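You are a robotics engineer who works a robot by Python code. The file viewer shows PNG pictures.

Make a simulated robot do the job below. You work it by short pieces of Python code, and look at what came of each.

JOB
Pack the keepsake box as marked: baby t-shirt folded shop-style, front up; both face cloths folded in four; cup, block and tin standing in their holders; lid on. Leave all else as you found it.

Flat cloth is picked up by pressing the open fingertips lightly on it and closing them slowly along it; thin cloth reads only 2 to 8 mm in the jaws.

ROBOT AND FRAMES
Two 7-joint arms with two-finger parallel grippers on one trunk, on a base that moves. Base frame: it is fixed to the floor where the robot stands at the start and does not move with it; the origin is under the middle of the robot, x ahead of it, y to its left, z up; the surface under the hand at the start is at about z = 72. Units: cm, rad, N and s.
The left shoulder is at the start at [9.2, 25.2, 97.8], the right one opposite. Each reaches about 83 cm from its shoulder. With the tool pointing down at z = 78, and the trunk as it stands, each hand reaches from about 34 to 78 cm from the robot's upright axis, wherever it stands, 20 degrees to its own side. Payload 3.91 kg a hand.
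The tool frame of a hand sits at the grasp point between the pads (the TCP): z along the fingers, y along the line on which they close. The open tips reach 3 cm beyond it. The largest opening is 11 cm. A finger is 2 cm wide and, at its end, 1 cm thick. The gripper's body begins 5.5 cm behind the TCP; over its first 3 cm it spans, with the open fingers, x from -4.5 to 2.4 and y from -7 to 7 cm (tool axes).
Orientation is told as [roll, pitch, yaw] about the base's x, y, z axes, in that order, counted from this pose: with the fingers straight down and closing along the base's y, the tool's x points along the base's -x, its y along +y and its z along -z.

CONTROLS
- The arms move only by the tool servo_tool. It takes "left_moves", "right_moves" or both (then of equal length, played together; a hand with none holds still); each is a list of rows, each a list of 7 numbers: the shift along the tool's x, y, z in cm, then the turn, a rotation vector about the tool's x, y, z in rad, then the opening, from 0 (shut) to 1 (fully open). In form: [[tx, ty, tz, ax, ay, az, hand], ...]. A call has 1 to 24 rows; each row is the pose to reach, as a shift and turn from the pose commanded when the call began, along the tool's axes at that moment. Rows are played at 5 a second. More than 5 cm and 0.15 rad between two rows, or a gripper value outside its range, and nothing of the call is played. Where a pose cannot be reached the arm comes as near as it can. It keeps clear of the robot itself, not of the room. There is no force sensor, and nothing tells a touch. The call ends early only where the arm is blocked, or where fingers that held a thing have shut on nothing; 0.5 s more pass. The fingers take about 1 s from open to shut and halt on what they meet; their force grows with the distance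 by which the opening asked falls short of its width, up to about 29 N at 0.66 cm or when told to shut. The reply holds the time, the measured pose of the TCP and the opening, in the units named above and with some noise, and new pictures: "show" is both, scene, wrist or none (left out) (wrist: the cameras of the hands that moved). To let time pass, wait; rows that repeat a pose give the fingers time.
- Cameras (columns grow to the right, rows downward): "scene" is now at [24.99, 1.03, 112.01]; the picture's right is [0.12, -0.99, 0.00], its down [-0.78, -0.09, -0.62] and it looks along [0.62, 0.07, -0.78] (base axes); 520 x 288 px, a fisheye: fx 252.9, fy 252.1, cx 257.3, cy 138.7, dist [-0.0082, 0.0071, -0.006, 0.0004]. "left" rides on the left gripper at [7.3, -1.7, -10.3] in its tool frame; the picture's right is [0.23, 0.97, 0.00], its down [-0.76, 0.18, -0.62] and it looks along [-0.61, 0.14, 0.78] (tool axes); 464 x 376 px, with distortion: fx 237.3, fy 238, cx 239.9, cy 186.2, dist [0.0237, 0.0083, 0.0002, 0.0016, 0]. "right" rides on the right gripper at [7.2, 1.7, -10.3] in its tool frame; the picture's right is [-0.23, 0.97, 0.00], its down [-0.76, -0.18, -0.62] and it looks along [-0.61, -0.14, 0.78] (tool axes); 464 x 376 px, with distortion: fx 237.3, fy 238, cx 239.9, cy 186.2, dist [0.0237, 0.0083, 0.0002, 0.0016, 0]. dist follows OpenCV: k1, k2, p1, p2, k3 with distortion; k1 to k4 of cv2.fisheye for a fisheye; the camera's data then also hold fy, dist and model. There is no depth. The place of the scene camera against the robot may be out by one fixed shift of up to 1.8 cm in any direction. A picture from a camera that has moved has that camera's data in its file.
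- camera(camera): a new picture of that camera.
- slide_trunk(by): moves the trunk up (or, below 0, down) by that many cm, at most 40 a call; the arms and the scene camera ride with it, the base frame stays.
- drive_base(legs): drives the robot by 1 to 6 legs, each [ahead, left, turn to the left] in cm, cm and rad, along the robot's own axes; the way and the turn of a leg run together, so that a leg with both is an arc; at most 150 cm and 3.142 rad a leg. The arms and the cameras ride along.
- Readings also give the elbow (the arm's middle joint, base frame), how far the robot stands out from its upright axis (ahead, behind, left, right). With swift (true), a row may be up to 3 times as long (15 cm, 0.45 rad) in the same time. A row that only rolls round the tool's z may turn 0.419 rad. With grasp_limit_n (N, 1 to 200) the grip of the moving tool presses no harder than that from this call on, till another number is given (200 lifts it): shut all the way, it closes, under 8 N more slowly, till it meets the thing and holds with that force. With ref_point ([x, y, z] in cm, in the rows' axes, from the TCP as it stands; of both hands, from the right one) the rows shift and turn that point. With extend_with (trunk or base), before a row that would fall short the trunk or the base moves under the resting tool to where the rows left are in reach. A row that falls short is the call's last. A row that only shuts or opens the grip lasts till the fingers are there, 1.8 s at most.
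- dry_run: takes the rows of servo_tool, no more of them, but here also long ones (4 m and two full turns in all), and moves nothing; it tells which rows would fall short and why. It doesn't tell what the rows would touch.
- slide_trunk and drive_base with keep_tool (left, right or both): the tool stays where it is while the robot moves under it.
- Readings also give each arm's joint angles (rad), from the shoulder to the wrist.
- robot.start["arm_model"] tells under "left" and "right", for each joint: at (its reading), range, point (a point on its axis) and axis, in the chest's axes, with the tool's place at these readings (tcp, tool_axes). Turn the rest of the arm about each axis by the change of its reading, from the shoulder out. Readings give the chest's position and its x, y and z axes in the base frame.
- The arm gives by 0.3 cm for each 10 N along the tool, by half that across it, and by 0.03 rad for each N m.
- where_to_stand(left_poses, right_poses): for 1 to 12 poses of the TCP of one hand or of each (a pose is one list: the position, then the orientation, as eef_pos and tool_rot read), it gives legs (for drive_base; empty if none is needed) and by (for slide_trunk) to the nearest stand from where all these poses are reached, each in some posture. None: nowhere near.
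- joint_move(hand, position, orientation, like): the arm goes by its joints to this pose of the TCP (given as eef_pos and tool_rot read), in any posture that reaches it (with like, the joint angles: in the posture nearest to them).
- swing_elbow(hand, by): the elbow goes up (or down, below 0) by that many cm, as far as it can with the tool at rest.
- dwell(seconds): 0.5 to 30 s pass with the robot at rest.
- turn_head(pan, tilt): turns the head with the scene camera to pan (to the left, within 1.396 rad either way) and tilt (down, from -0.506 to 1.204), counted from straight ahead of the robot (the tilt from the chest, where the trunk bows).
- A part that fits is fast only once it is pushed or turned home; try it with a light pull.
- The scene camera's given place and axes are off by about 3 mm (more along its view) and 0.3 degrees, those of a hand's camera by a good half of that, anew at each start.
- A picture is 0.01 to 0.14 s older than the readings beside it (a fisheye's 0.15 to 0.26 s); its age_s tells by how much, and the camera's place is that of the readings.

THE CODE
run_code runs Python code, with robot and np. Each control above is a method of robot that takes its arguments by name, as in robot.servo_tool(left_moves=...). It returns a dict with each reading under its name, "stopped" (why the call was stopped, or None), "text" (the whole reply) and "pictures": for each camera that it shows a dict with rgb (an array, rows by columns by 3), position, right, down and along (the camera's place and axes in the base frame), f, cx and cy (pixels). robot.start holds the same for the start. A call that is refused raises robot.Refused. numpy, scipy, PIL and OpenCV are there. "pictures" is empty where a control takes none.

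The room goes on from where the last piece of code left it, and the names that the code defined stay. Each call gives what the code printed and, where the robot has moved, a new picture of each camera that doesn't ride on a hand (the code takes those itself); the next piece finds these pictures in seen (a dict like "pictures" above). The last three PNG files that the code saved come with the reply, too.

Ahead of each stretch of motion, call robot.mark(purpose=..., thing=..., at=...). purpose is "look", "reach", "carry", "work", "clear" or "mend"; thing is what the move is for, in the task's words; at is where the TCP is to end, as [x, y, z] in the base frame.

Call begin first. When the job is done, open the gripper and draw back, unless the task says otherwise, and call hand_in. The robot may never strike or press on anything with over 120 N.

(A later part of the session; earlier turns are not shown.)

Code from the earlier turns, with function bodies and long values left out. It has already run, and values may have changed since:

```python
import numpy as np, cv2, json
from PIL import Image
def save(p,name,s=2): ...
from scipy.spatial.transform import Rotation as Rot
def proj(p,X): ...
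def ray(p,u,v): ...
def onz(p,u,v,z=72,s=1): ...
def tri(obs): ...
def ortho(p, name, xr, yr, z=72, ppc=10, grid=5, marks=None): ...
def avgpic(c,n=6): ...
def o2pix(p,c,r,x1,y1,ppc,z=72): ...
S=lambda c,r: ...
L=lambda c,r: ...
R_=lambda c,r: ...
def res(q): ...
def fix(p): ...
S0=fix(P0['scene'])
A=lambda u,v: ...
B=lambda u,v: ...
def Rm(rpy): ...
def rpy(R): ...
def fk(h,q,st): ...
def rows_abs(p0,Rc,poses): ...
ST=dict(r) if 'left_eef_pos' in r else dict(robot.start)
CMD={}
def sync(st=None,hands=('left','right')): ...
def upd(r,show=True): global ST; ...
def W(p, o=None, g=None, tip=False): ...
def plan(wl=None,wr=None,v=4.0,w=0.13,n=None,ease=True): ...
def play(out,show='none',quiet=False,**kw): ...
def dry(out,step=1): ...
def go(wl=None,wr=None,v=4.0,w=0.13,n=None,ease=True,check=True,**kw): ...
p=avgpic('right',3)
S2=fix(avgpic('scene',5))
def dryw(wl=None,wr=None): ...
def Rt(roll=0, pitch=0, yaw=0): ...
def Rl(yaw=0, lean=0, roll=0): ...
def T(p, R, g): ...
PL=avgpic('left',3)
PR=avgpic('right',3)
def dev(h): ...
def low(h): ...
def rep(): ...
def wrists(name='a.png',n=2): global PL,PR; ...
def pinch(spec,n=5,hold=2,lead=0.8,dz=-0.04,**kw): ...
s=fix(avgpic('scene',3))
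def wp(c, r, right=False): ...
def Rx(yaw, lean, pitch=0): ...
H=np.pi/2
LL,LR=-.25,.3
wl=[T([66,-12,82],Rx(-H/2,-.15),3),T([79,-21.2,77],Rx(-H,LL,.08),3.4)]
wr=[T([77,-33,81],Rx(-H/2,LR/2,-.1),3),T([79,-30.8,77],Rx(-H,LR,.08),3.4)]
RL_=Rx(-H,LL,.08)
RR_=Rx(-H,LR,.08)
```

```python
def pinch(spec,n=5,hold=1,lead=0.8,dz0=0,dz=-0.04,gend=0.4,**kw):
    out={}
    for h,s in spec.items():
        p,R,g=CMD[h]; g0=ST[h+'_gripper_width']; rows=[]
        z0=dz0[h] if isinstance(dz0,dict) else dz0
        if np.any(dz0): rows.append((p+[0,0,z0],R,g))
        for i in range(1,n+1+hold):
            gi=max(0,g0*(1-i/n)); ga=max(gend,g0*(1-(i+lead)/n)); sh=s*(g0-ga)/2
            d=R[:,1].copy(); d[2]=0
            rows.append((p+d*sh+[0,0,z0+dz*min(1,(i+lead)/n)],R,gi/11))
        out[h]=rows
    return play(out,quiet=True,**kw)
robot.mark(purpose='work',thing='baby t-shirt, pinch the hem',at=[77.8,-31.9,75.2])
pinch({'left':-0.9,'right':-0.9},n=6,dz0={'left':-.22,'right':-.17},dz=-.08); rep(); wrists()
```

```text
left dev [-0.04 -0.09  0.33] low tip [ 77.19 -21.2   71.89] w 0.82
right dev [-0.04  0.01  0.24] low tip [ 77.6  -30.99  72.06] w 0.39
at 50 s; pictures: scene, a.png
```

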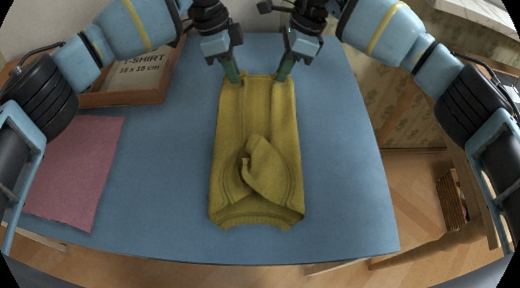

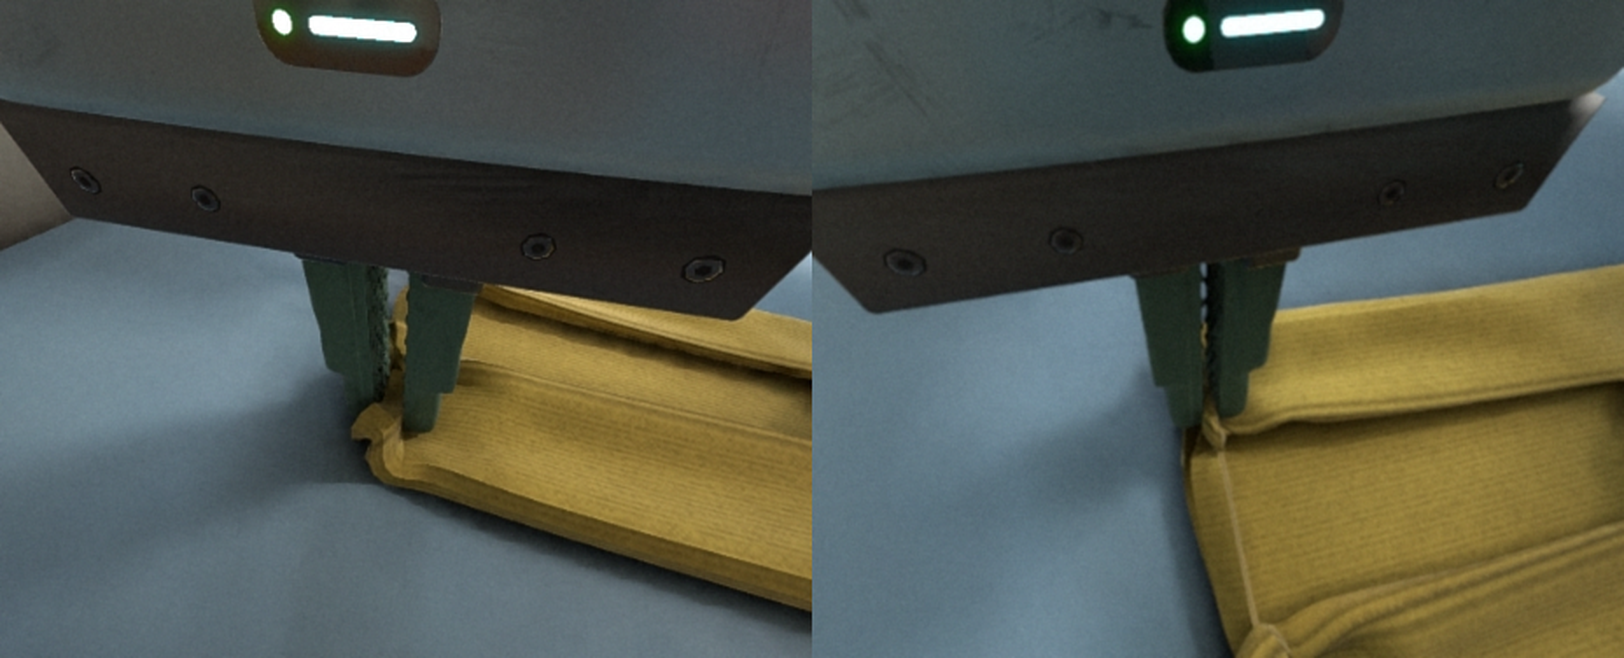

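```python
def both(pts,yl=-21.1,yr=-31.0,g=0,dx=.2,dzr=.1):
    wl=[T([x-dx,yl,z-dzr],Rx(-H,LL,p),(g if len(a)==0 else a[0])) for x,z,p,*a in pts]
    wr=[T([x+dx,yr,z+dzr],Rx(-H,LR,p),(g if len(a)==0 else a[0])) for x,z,p,*a in pts]
    return wl,wr
robot.mark(purpose='work',thing='baby t-shirt, fold hem to shoulders',at=[50,-31.9,77])
go(*both([(76.3,73.6,.06),(71.3,78.7,0),(65.5,84,-.08),(60,82.7,-.15),(57,80,-.2)]),v=2.2); rep(); wrists()
s=fix(avgpic('scene',2)); save(s,'b.png',3)
```

```text
14 rows: every row is in reach
t 52.8 stopped None
  left [56.15, -20.45, 83.11] [0.204, -0.241, -1.62] w 0.7 q [2.129, 0.557, -1.367, 2.189, 1.395, -1.504, 0.026] el [51.39, 14.61, 95.81]
  right [56.64, -31.95, 83.31] [0.208, 0.293, -1.508] w 0.35 q [1.965, 0.579, -1.19, 2.197, -1.791, 1.581, -0.065] el [50.0, -66.8, 91.61]
  ["left joints allow a turn about the tool's z of: [2.967, -3.142]", "right joints allow a turn about the tool's z of: [3.142, -2.967]", 'robot x, y, heading: [12.28, -25.45, -0.006]', 'chest position: [19.83, -25.56, 98.98]']
left dev [-0.07 -0.09 -0.02] low tip [ 56.72 -21.18  79.81] w 0.7
right dev [ 0.01 -0.06 -0.03] low tip [ 57.21 -31.06  80.04] w 0.35
at 53 s; pictures: scene, a.png, b.png
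```

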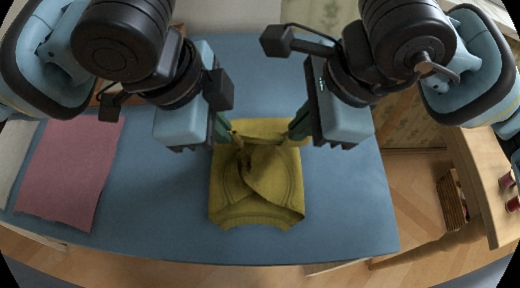

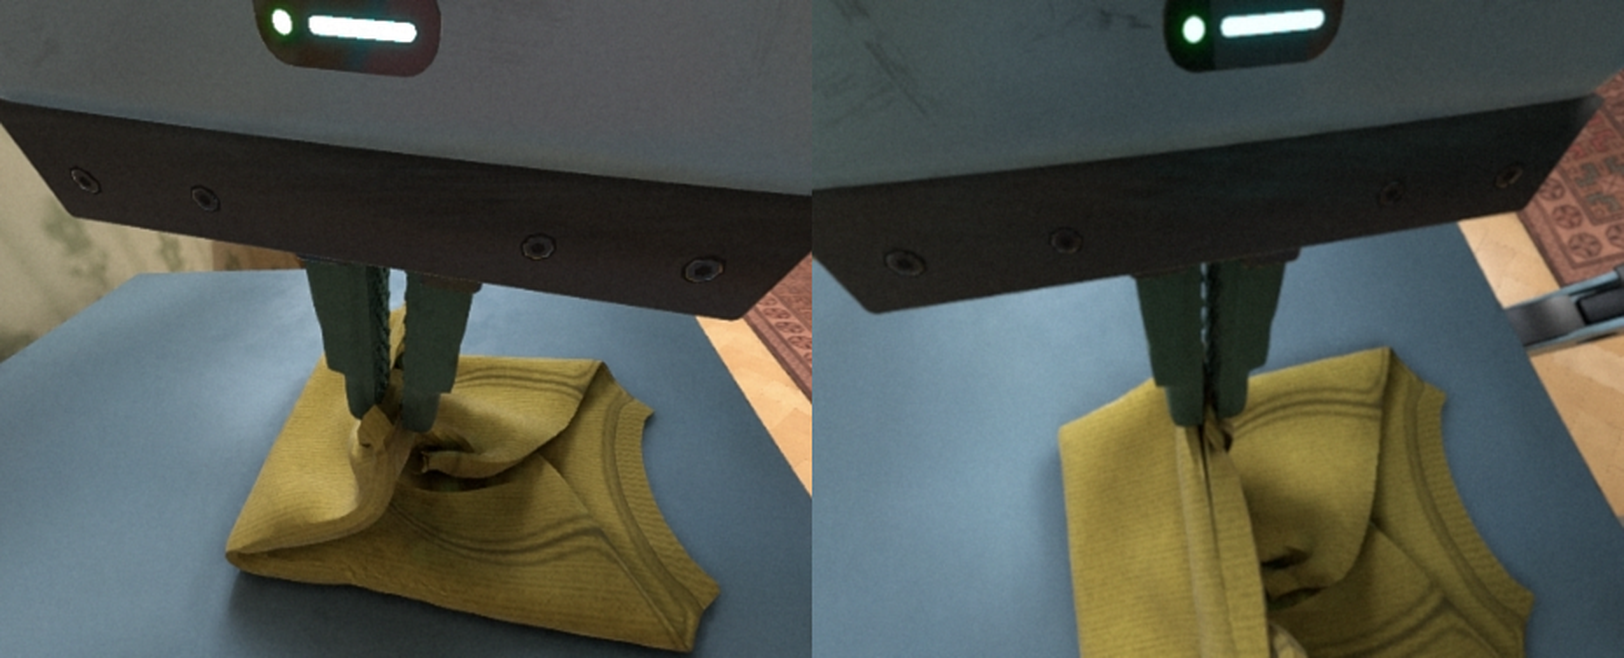

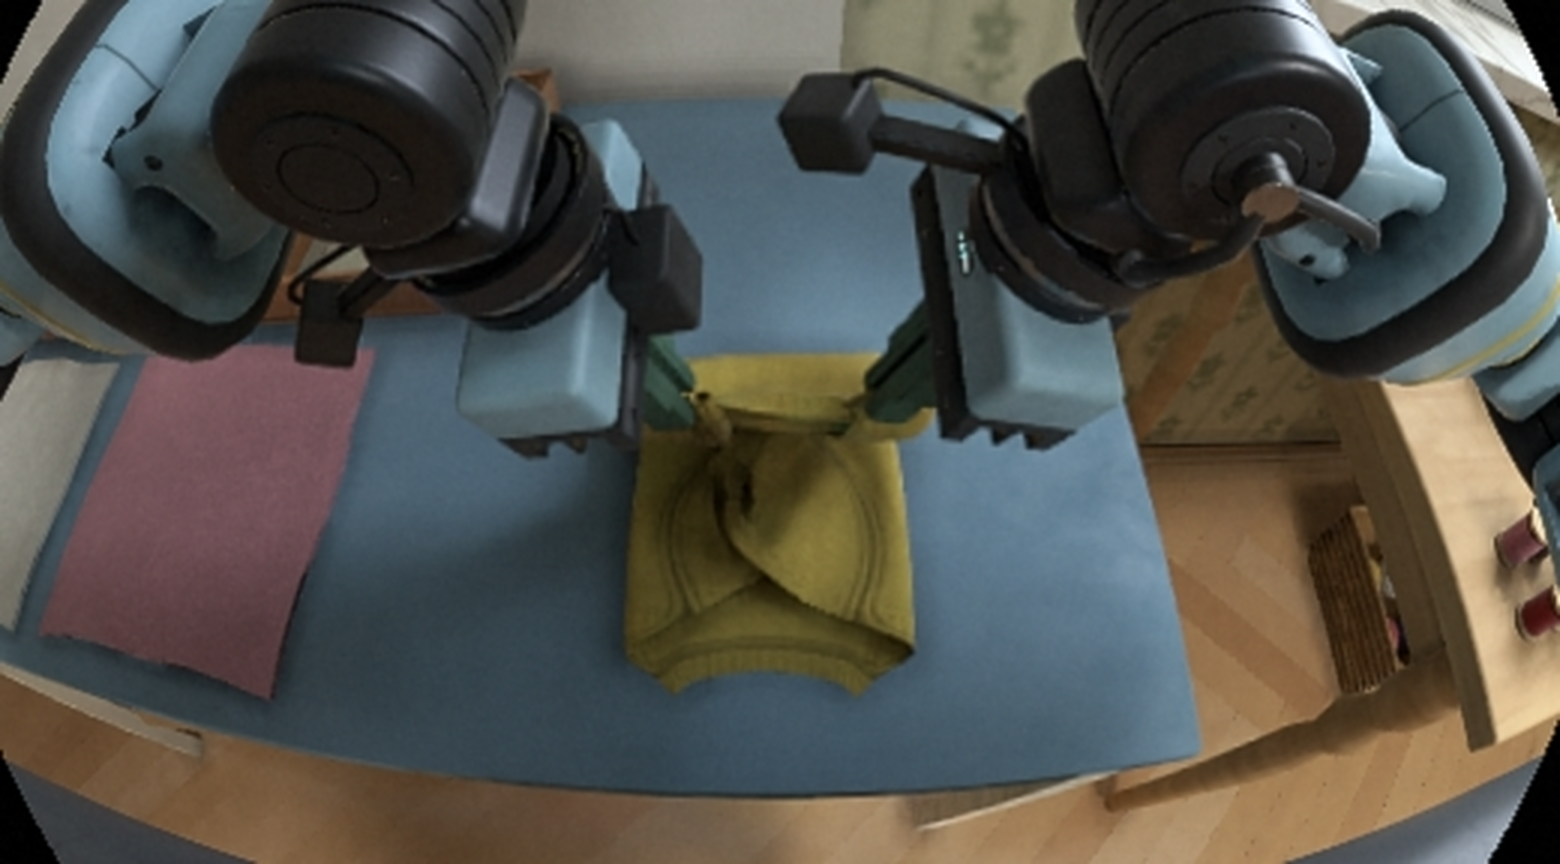

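```python
r=upd(robot.swing_elbow(hand='right',by=7)); rep()
go(*both([(54,76.8,-.26),(51.6,74.0,-.3)]),v=2.0); rep(); wrists()
s=fix(avgpic('scene',2)); save(s,'b.png',3); ortho(s,'o1.png',(40,72),(-42,-10),72.8,28,2);
```

```text
t 53.9 stopped None
  left [56.19, -20.45, 83.16] [0.204, -0.241, -1.62] w 0.7 q [2.133, 0.557, -1.363, 2.187, 1.4, -1.508, 0.024] el [51.39, 14.61, 95.81]
  right [56.68, -31.93, 83.38] [0.209, 0.295, -1.506] w 0.35 q [2.231, 0.632, -1.47, 2.196, -1.689, 1.349, -0.028] el [49.92, -68.11, 98.39]
  ['robot x, y, heading: [12.28, -25.44, -0.006]', 'chest position: [19.88, -25.56, 98.88]']
left dev [-0.03 -0.09  0.03] low tip [ 56.76 -21.18  79.86] w 0.7
right dev [ 0.05 -0.04  0.04] low tip [ 57.25 -31.04  80.11] w 0.35
6 rows: every row is in reach
t 55.6 stopped None
  left [50.47, -20.39, 77.13] [0.309, -0.241, -1.644] w 0.7 q [2.028, 0.557, -1.515, 2.426, 1.077, -1.501, 0.253] el [51.0, 14.5, 92.31]
  right [50.96, -31.96, 77.36] [0.313, 0.29, -1.475] w 0.35 q [2.107, 0.637, -1.587, 2.438, -2.046, 1.354, 0.213] el [49.59, -68.31, 94.59]
  ["left joints allow a turn about the tool's z of: [3.665, -2.967]", "right joints allow a turn about the tool's z of: [3.142, -3.665]", 'robot x, y, heading: [12.28, -25.45, -0.006]', 'chest position: [19.87, -25.56, 98.91]']
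left dev [-0.07 -0.03  0.01] low tip [ 51.33 -21.14  73.81] w 0.7
right dev [ 0.01 -0.07  0.03] low tip [ 51.8  -31.06  74.08] w 0.35
at 57 s; pictures: scene, a.png, b.png, o1.png
```

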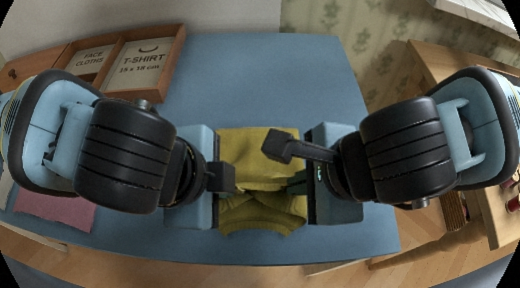

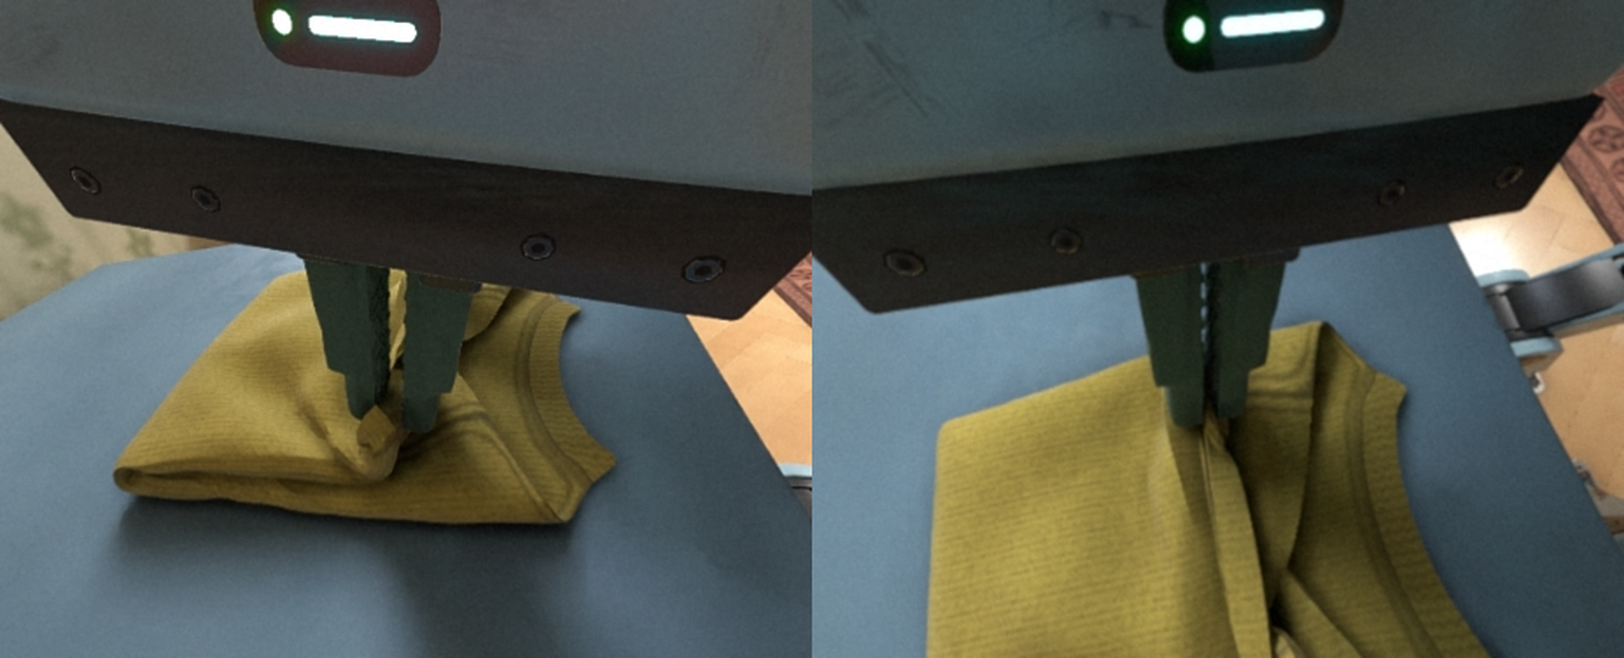

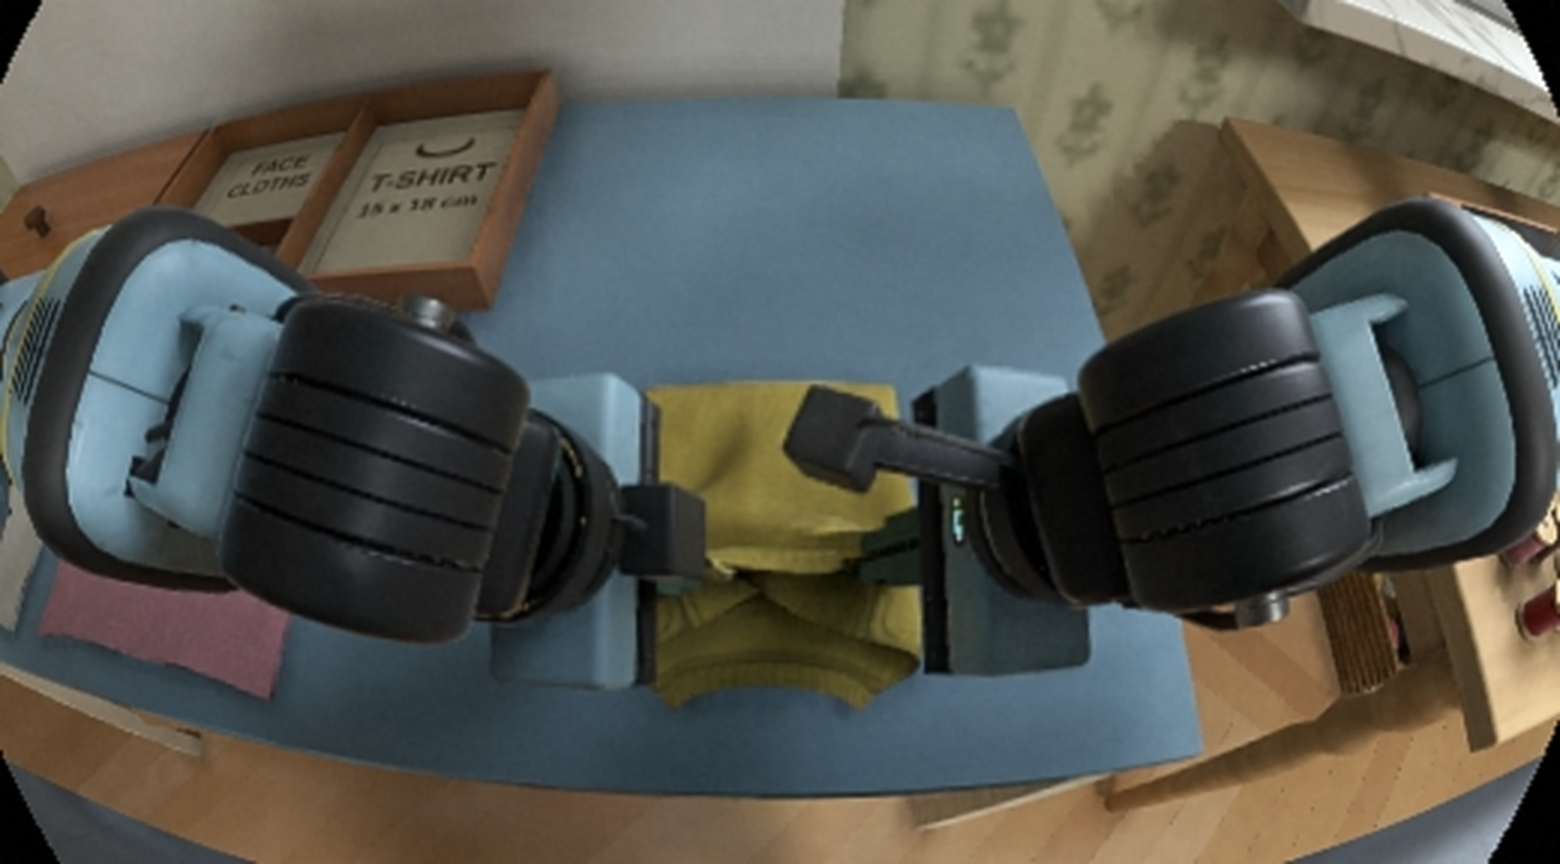

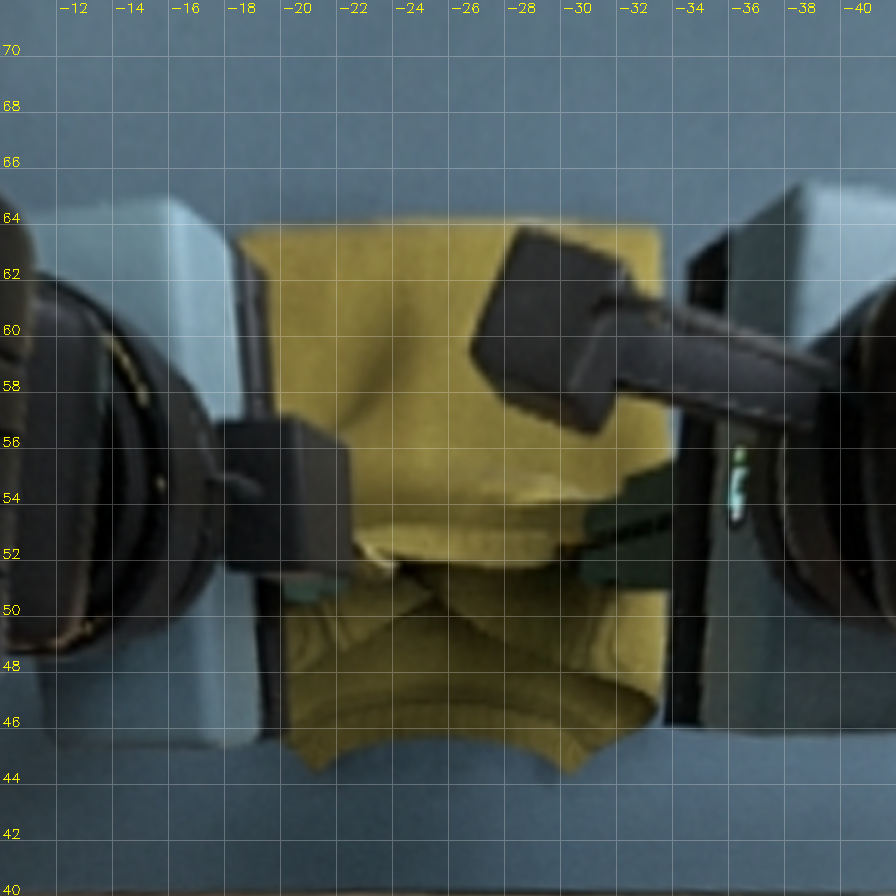

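```python
robot.mark(purpose='clear',thing='baby t-shirt, hem',at=[50,-32,82])
w1=both([(51.2,73.8,-.3,1.8),(48.6,73.6,-.18,1.8),(50,79,-.08,3),(61.5,79,.12,4.4)])
go(*w1,v=[.4,1.2,2.5,3.5]); rep(); wrists(n=3)
s=fix(avgpic('scene',3)); ortho(s,'o1.png',(40,72),(-42,-10),73,28,2);
a=ortho(PL,'t1.png',(42,68),(-38,-14),73,30,2); a=ortho(PR,'t2.png',(42,68),(-38,-14),73,30,2)
Image.fromarray(np.hstack([np.array(Image.open('t1.png')),np.array(Image.open('t2.png'))])).save('o2.png')
import os; os.remove('t1.png'); os.remove('t2.png')
```

```text
10 rows: every row is in reach
t 59.2 stopped None
  left [61.62, -20.41, 82.37] [-0.124, -0.246, -1.544] w 4.25 q [2.093, 0.478, -1.328, 1.775, 1.682, -1.567, -0.262] el [52.42, 12.18, 94.68]
  right [62.04, -31.97, 82.59] [-0.124, 0.295, -1.606] w 4.25 q [2.175, 0.536, -1.433, 1.78, -1.375, 1.449, -0.318] el [51.39, -65.3, 96.89]
  ["left joints allow a turn about the tool's z of: [2.618, -3.316]", "right joints allow a turn about the tool's z of: [3.84, -2.618]", 'robot x, y, heading: [12.27, -25.45, -0.006]', 'chest position: [19.86, -25.54, 98.95]']
left dev [-0.03 -0.05 -0.01] low tip [ 61.27 -21.14  78.9 ] w 4.25
right dev [-0.   -0.08  0.  ] low tip [ 61.7  -31.09  79.12] w 4.25
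at 59 s; pictures: scene, a.png, o1.png, o2.png
```

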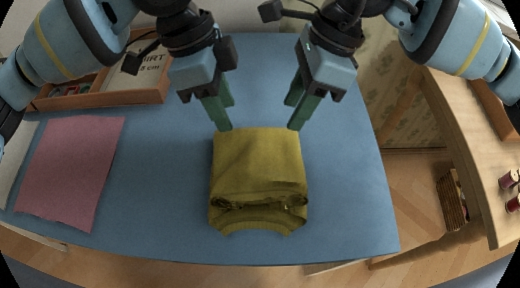

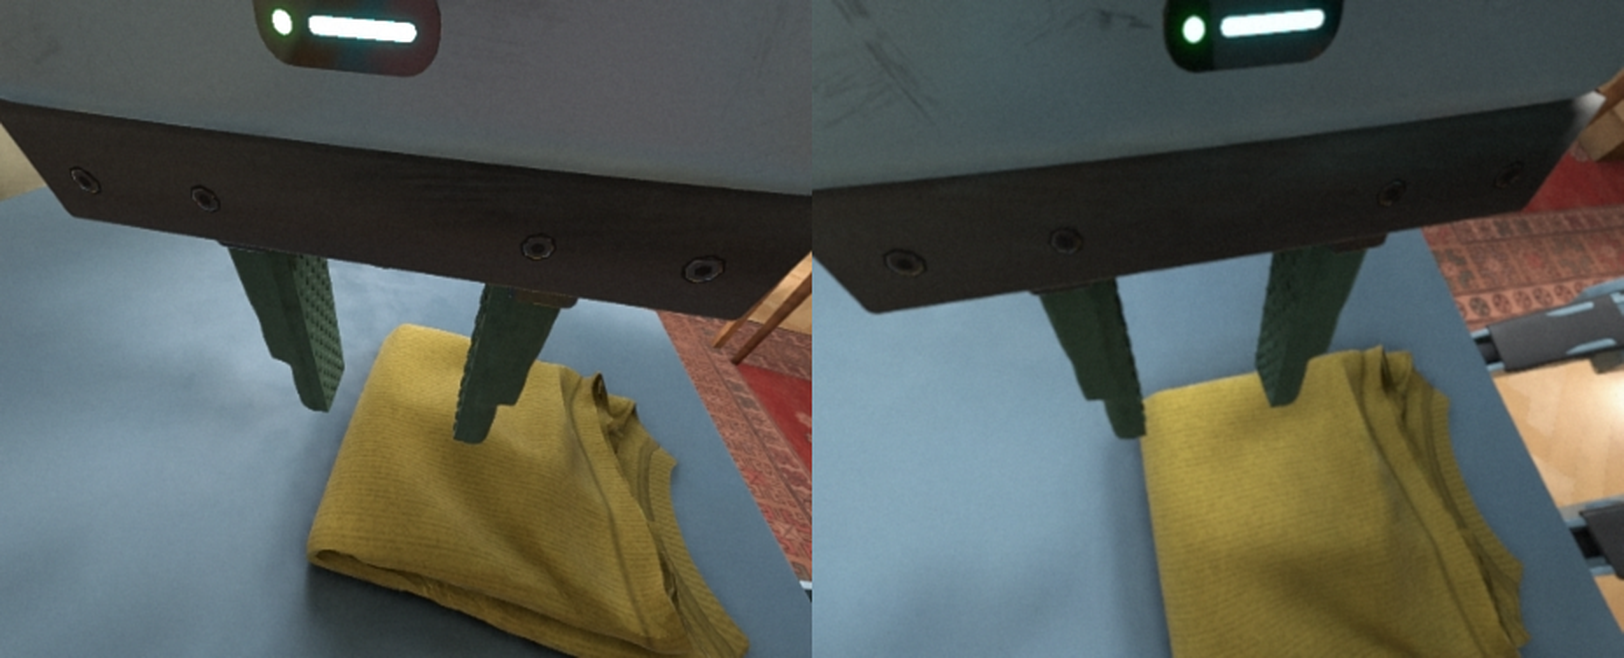

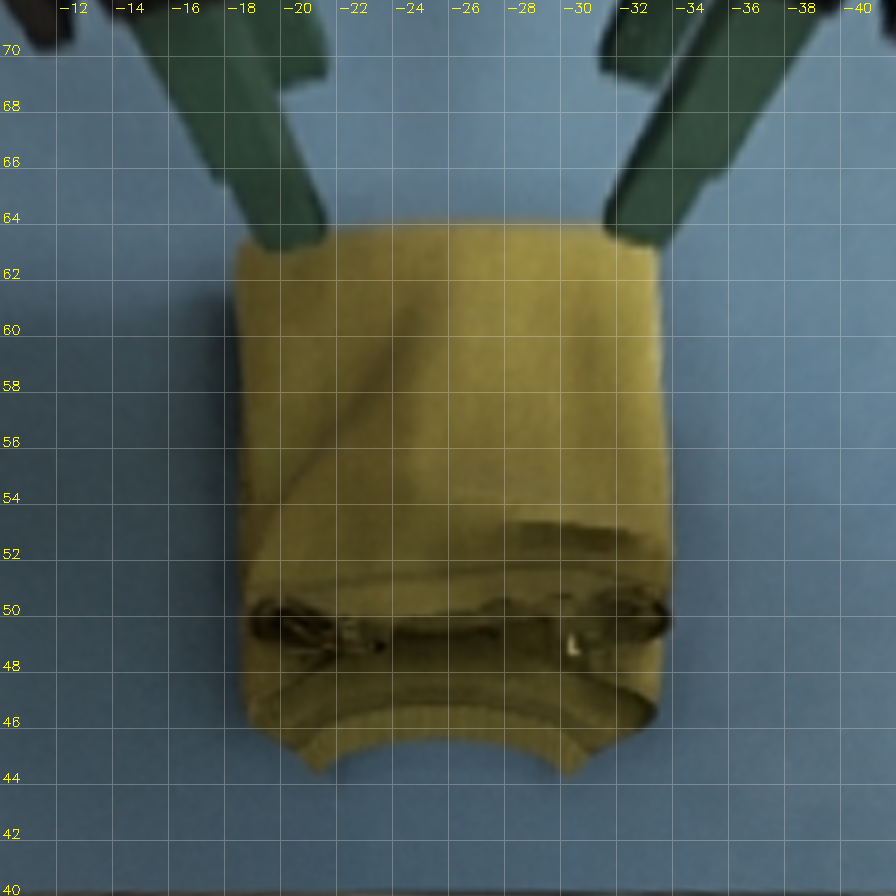

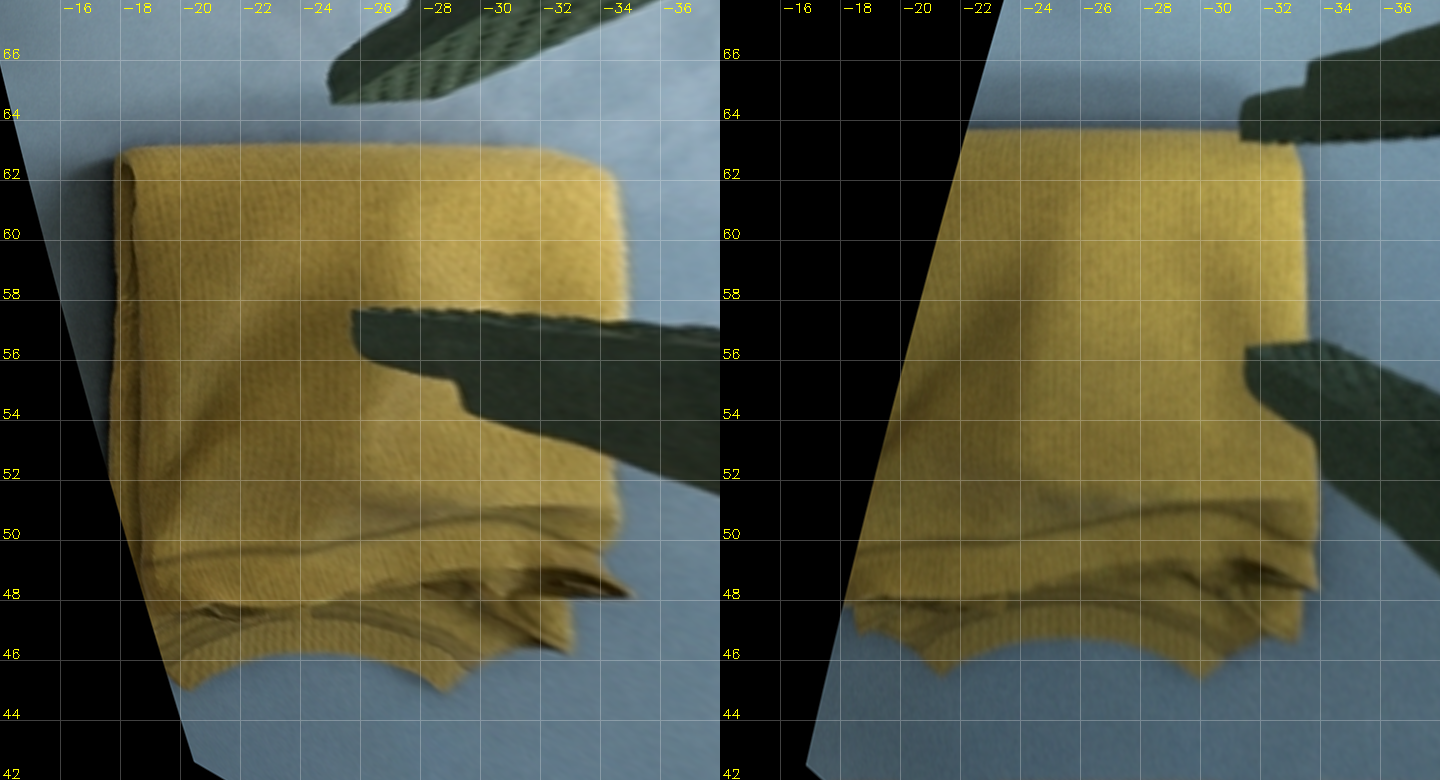

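```python
S3=fix(avgpic('scene',6))
def pair(a,b,name):
    Image.fromarray(np.hstack([np.array(Image.open(a)),np.array(Image.open(b))])).save(name); os.remove(a); os.remove(b)
# floor height by matching the print seen from two places
best=[]
for z in np.arange(71.6,74.1,0.2):
    a=ortho(S0,None,(81,93),(-2,10),z,8,0).mean(2); b=ortho(S2,None,(81,93),(-2,10),z,8,0).mean(2)
    a=ortho(S0,None,(86,94),(19.5,29),z,8,0).mean(2); b=ortho(S2,None,(86,94),(19.5,29),z,8,0).mean(2)
    a-=cv2.GaussianBlur(a,(0,0),8); b-=cv2.GaussianBlur(b,(0,0),8)
    best.append((round(z,1),round(float(np.corrcoef(a.ravel(),b.ravel())[0,1]),2)))
print(best)
ortho(S0,'t1.png',(68,102),(-10,20),72.7,24,2); ortho(S3,'t2.png',(68,102),(-10,20),72.7,24,2); pair('t1.png','t2.png','o1.png')
ortho(S0,'t1.png',(68,102),(-10,20),76.4,24,2); ortho(S3,'t2.png',(68,102),(-10,20),76.4,24,2); pair('t1.png','t2.png','o2.png')
```

```text
[(np.float64(71.6), 0.13), (np.float64(71.8), 0.14), (np.float64(72.0), 0.23), (np.float64(72.2), 0.42), (np.float64(72.4), 0.65), (np.float64(72.6), 0.77), (np.float64(72.8), 0.73), (np.float64(73.0), 0.57), (np.float64(73.2), 0.37), (np.float64(73.4), 0.22), (np.float64(73.6), 0.13), (np.float64(73.8), 0.08), (np.float64(74.0), 0.08)]
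at 59 s; pictures: o1.png, o2.png
```

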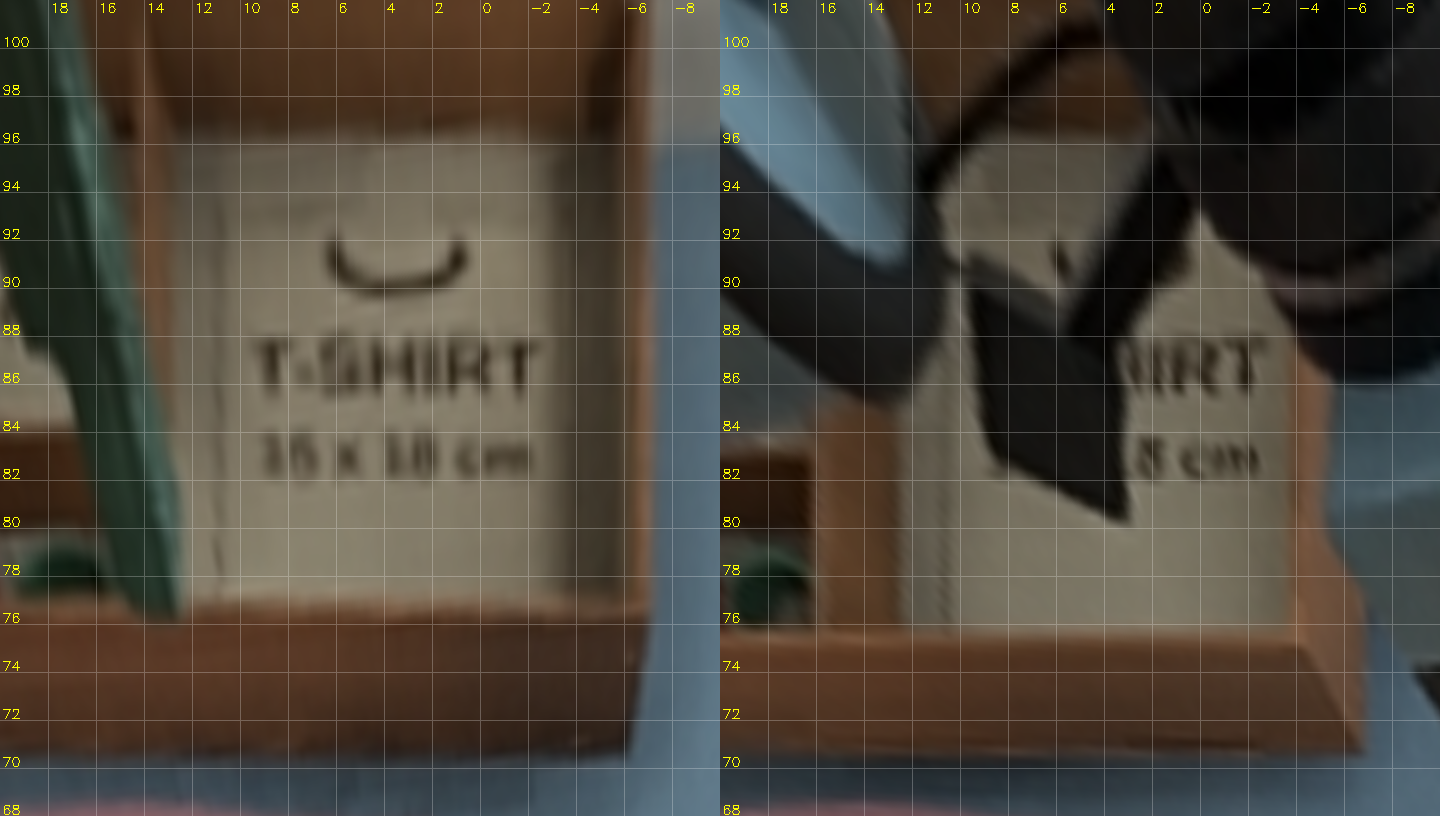

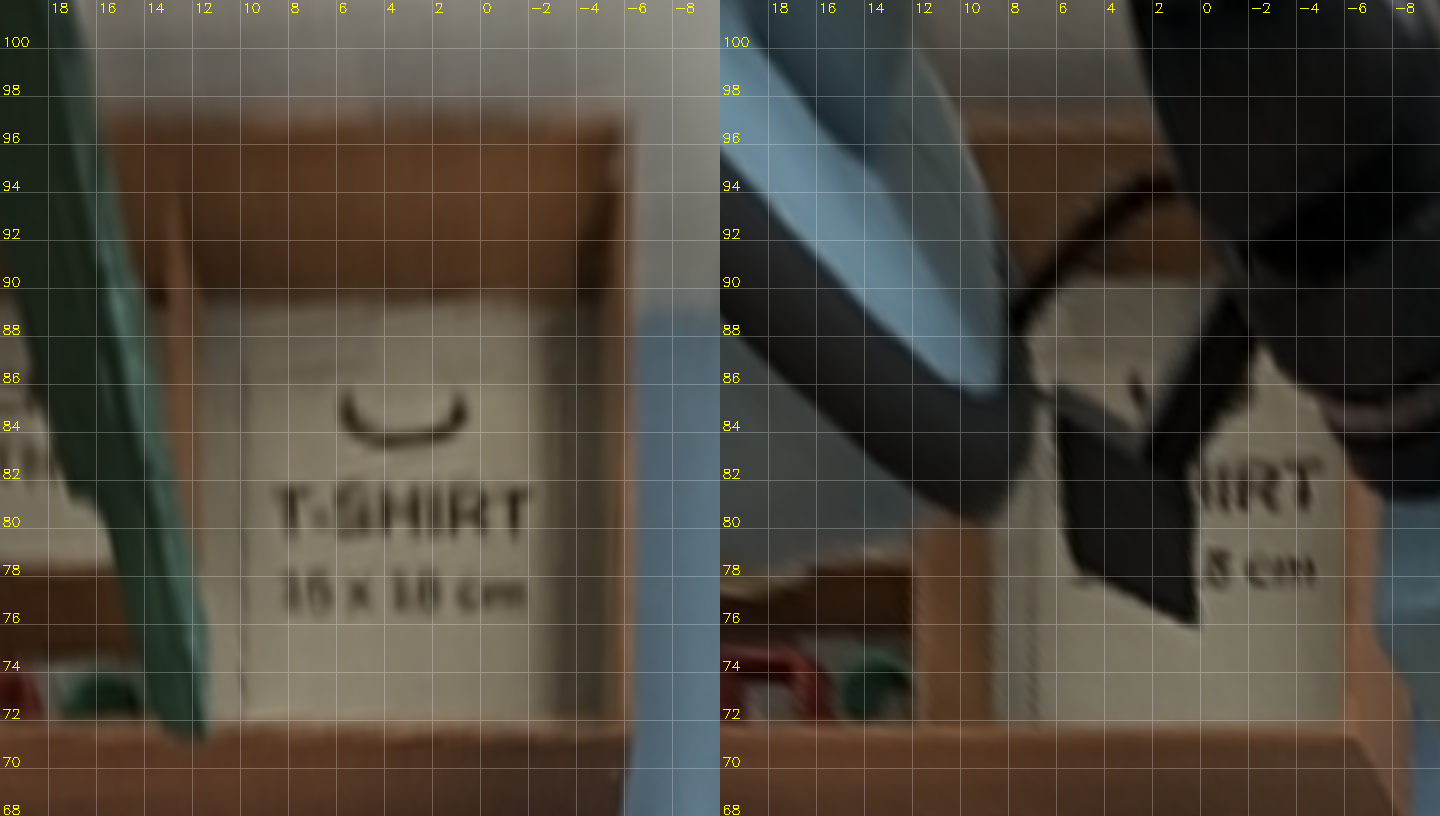

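```python
print(type(p), p['position'] if isinstance(p,dict) else p)
Pb=p
print(PR['position'],PL['position'])
Image.fromarray(PR['rgb'][::-1,::-1]).crop((330,100,464,376)).resize((536,1104),Image.LANCZOS).save('t1.png')
Image.fromarray(Pb['rgb']).crop((100,0,234,276)).resize((536,1104),Image.LANCZOS).save('t2.png'); pair('t1.png','t2.png','a.png')
ortho(PR,'o1.png',(-70,30),(-80,20),0,8,10);
```

```text
<class 'dict'> [ 36.38   6.65 101.87]
[ 65.1  -28.07  94.37] [ 61.03 -10.94  90.73]
at 59 s; pictures: a.png, o1.png
```

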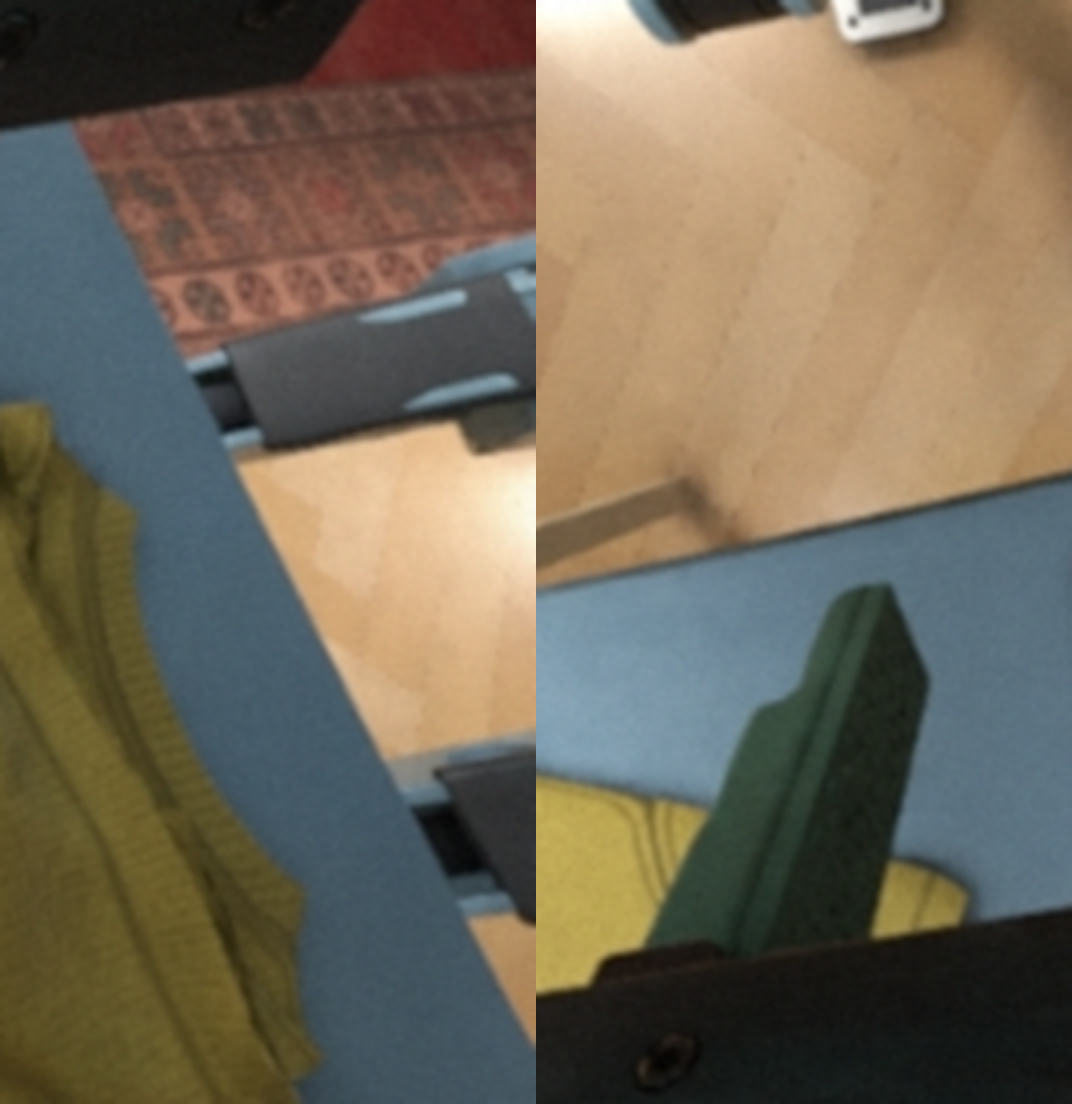

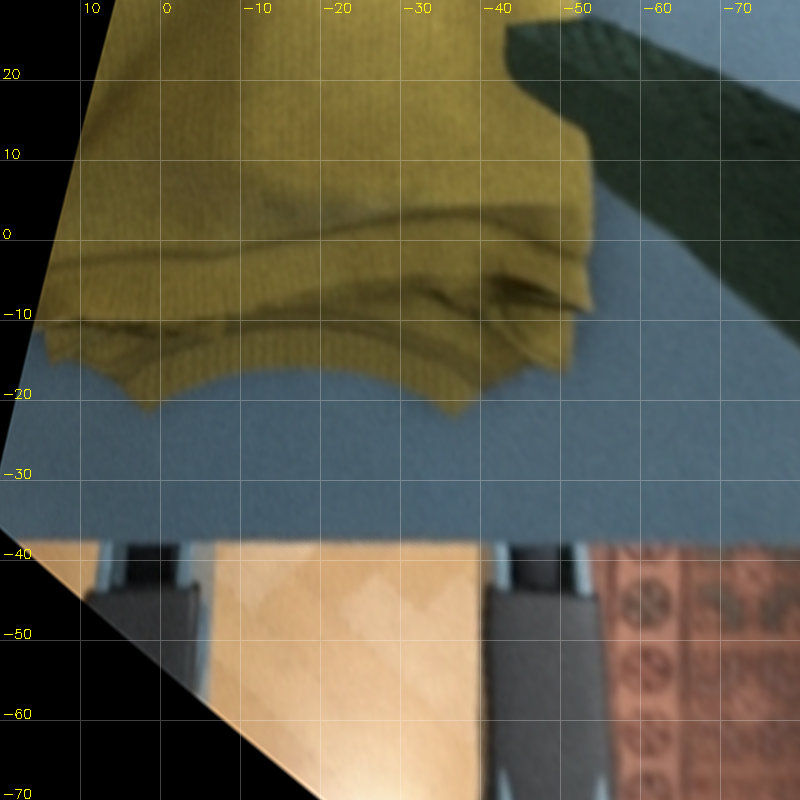

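```python
RL_=Rx(-H,LL,.15); RR_=Rx(-H,LR,.15)
robot.mark(purpose='reach',thing='baby t-shirt, at its fold',at=[62.6,-31.7,75.4])
go([T([62.1,-21.1,74.6],RL_,3.2),T([62.05,-21.1,71.85],RL_,3.2)],[T([62.55,-30.8,74.8],RR_,3.2),T([62.5,-30.8,72.05],RR_,3.2)],v=[2.5,1.0],quiet=True)
rep(); wrists()
```

```text
6 rows: every row is in reach
left dev [-0.03 -0.09  0.11] low tip [ 62.   -21.18  71.95] w 3.16
right dev [ 0.03 -0.02  0.09] low tip [ 62.54 -30.84  72.15] w 3.16
at 61 s; pictures: scene, a.png
```

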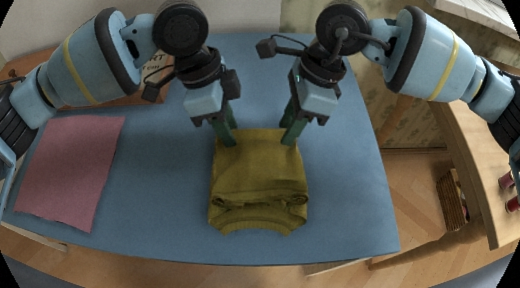

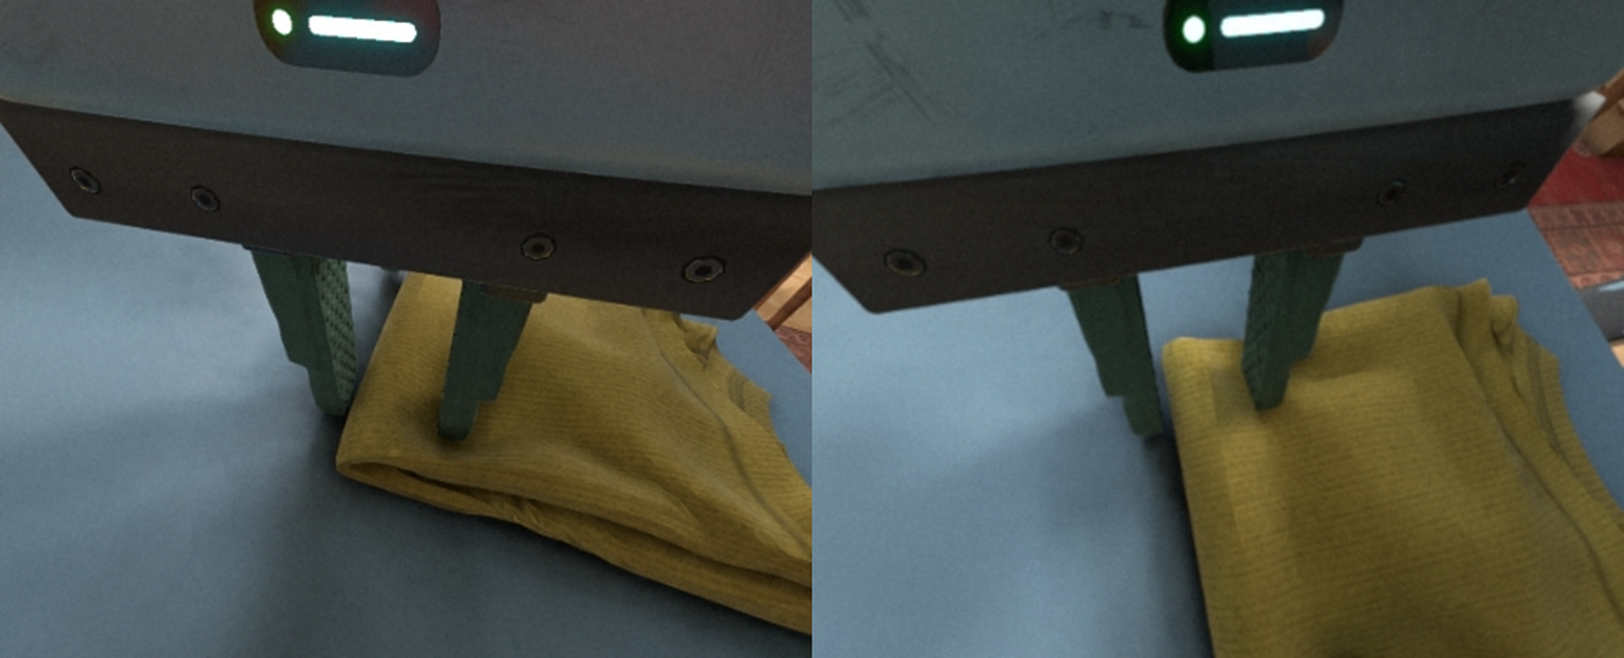

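```python
robot.mark(purpose='work',thing='baby t-shirt, pinch the fold',at=[62,-31.7,75.4])
pinch({'left':-0.7,'right':-0.7},n=6,dz=-.08,gend=0.9); rep(); wrists()
```

```text
left dev [-0.05 -0.1   0.29] low tip [ 61.22 -21.23  72.24] w 0.78
right dev [ 0.   -0.03  0.31] low tip [ 61.73 -30.82  72.47] w 0.7
at 68 s; pictures: scene, a.png
```

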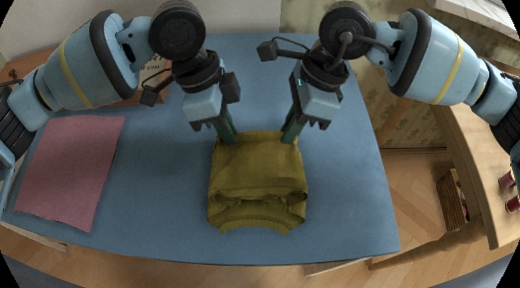

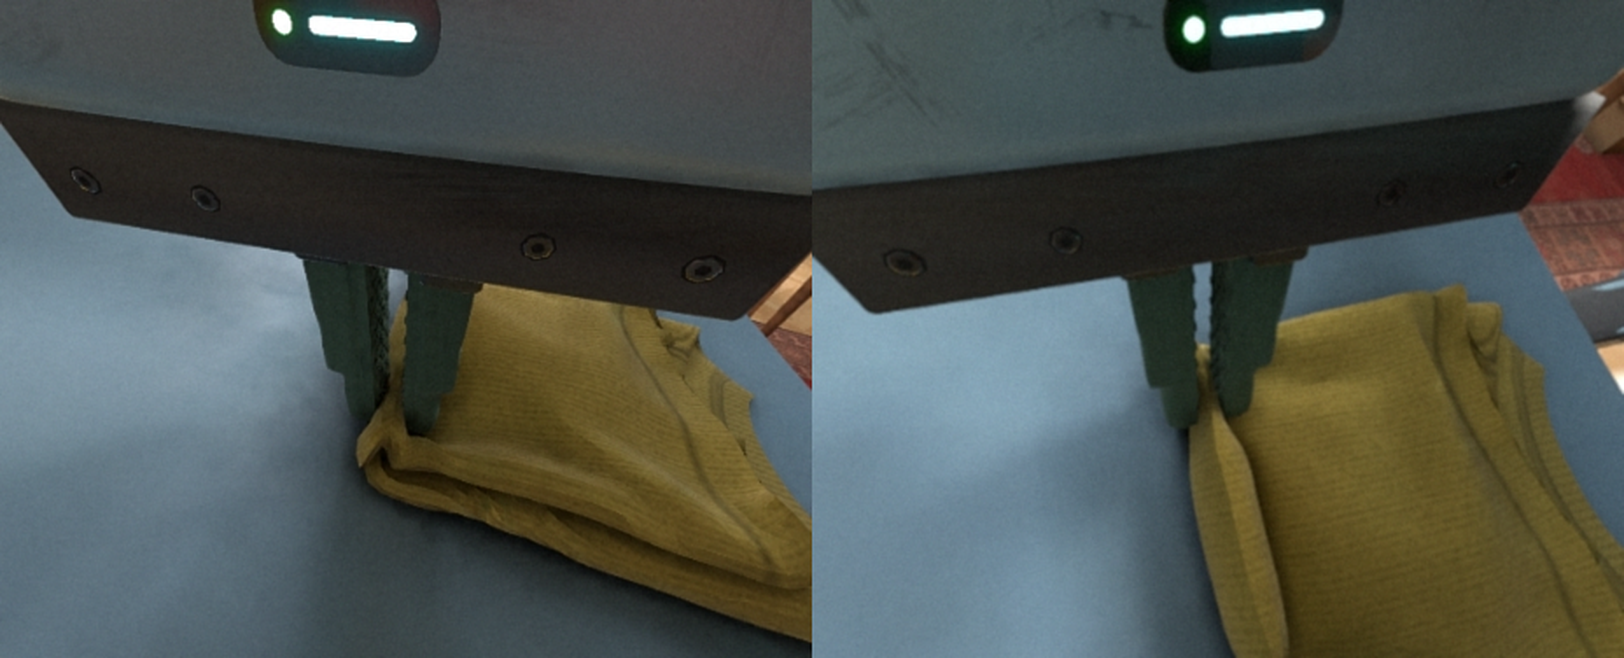

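```python
robot.mark(purpose='carry',thing='baby t-shirt',at=[77,-2.3,77])
go(*both([(60.8,74.5,.13),(58,82,.05),(58,90,-.05),(63,95.5,-.2)],yr=-30.8,dx=.25),v=[1.5,2.5,2.5,2.5]); rep(); wrists()
s=fix(avgpic('scene',2)); save(s,'b.png',3)
```

```text
12 rows: every row is in reach
t 71.2 stopped None
  left [62.19, -20.46, 98.69] [0.203, -0.246, -1.62] w 0.7 q [2.395, 0.457, -1.199, 1.806, 1.693, -1.684, -0.195] el [52.0, 11.68, 104.2]
  right [62.66, -31.72, 98.85] [0.206, 0.291, -1.506] w 0.7 q [2.463, 0.518, -1.292, 1.806, -1.377, 1.566, -0.258] el [50.5, -64.89, 105.9]
  ["left joints allow a turn about the tool's z of: [2.793, -3.142]", "right joints allow a turn about the tool's z of: [3.316, -2.618]", 'robot x, y, heading: [12.28, -25.44, -0.006]', 'chest position: [19.87, -25.55, 98.87]']
left dev [ 0.02 -0.1   0.06] low tip [ 62.76 -21.2   95.39] w 0.7
right dev [-0.02 -0.03  0.01] low tip [ 63.22 -30.84  95.54] w 0.7
at 72 s; pictures: scene, a.png, b.png
```

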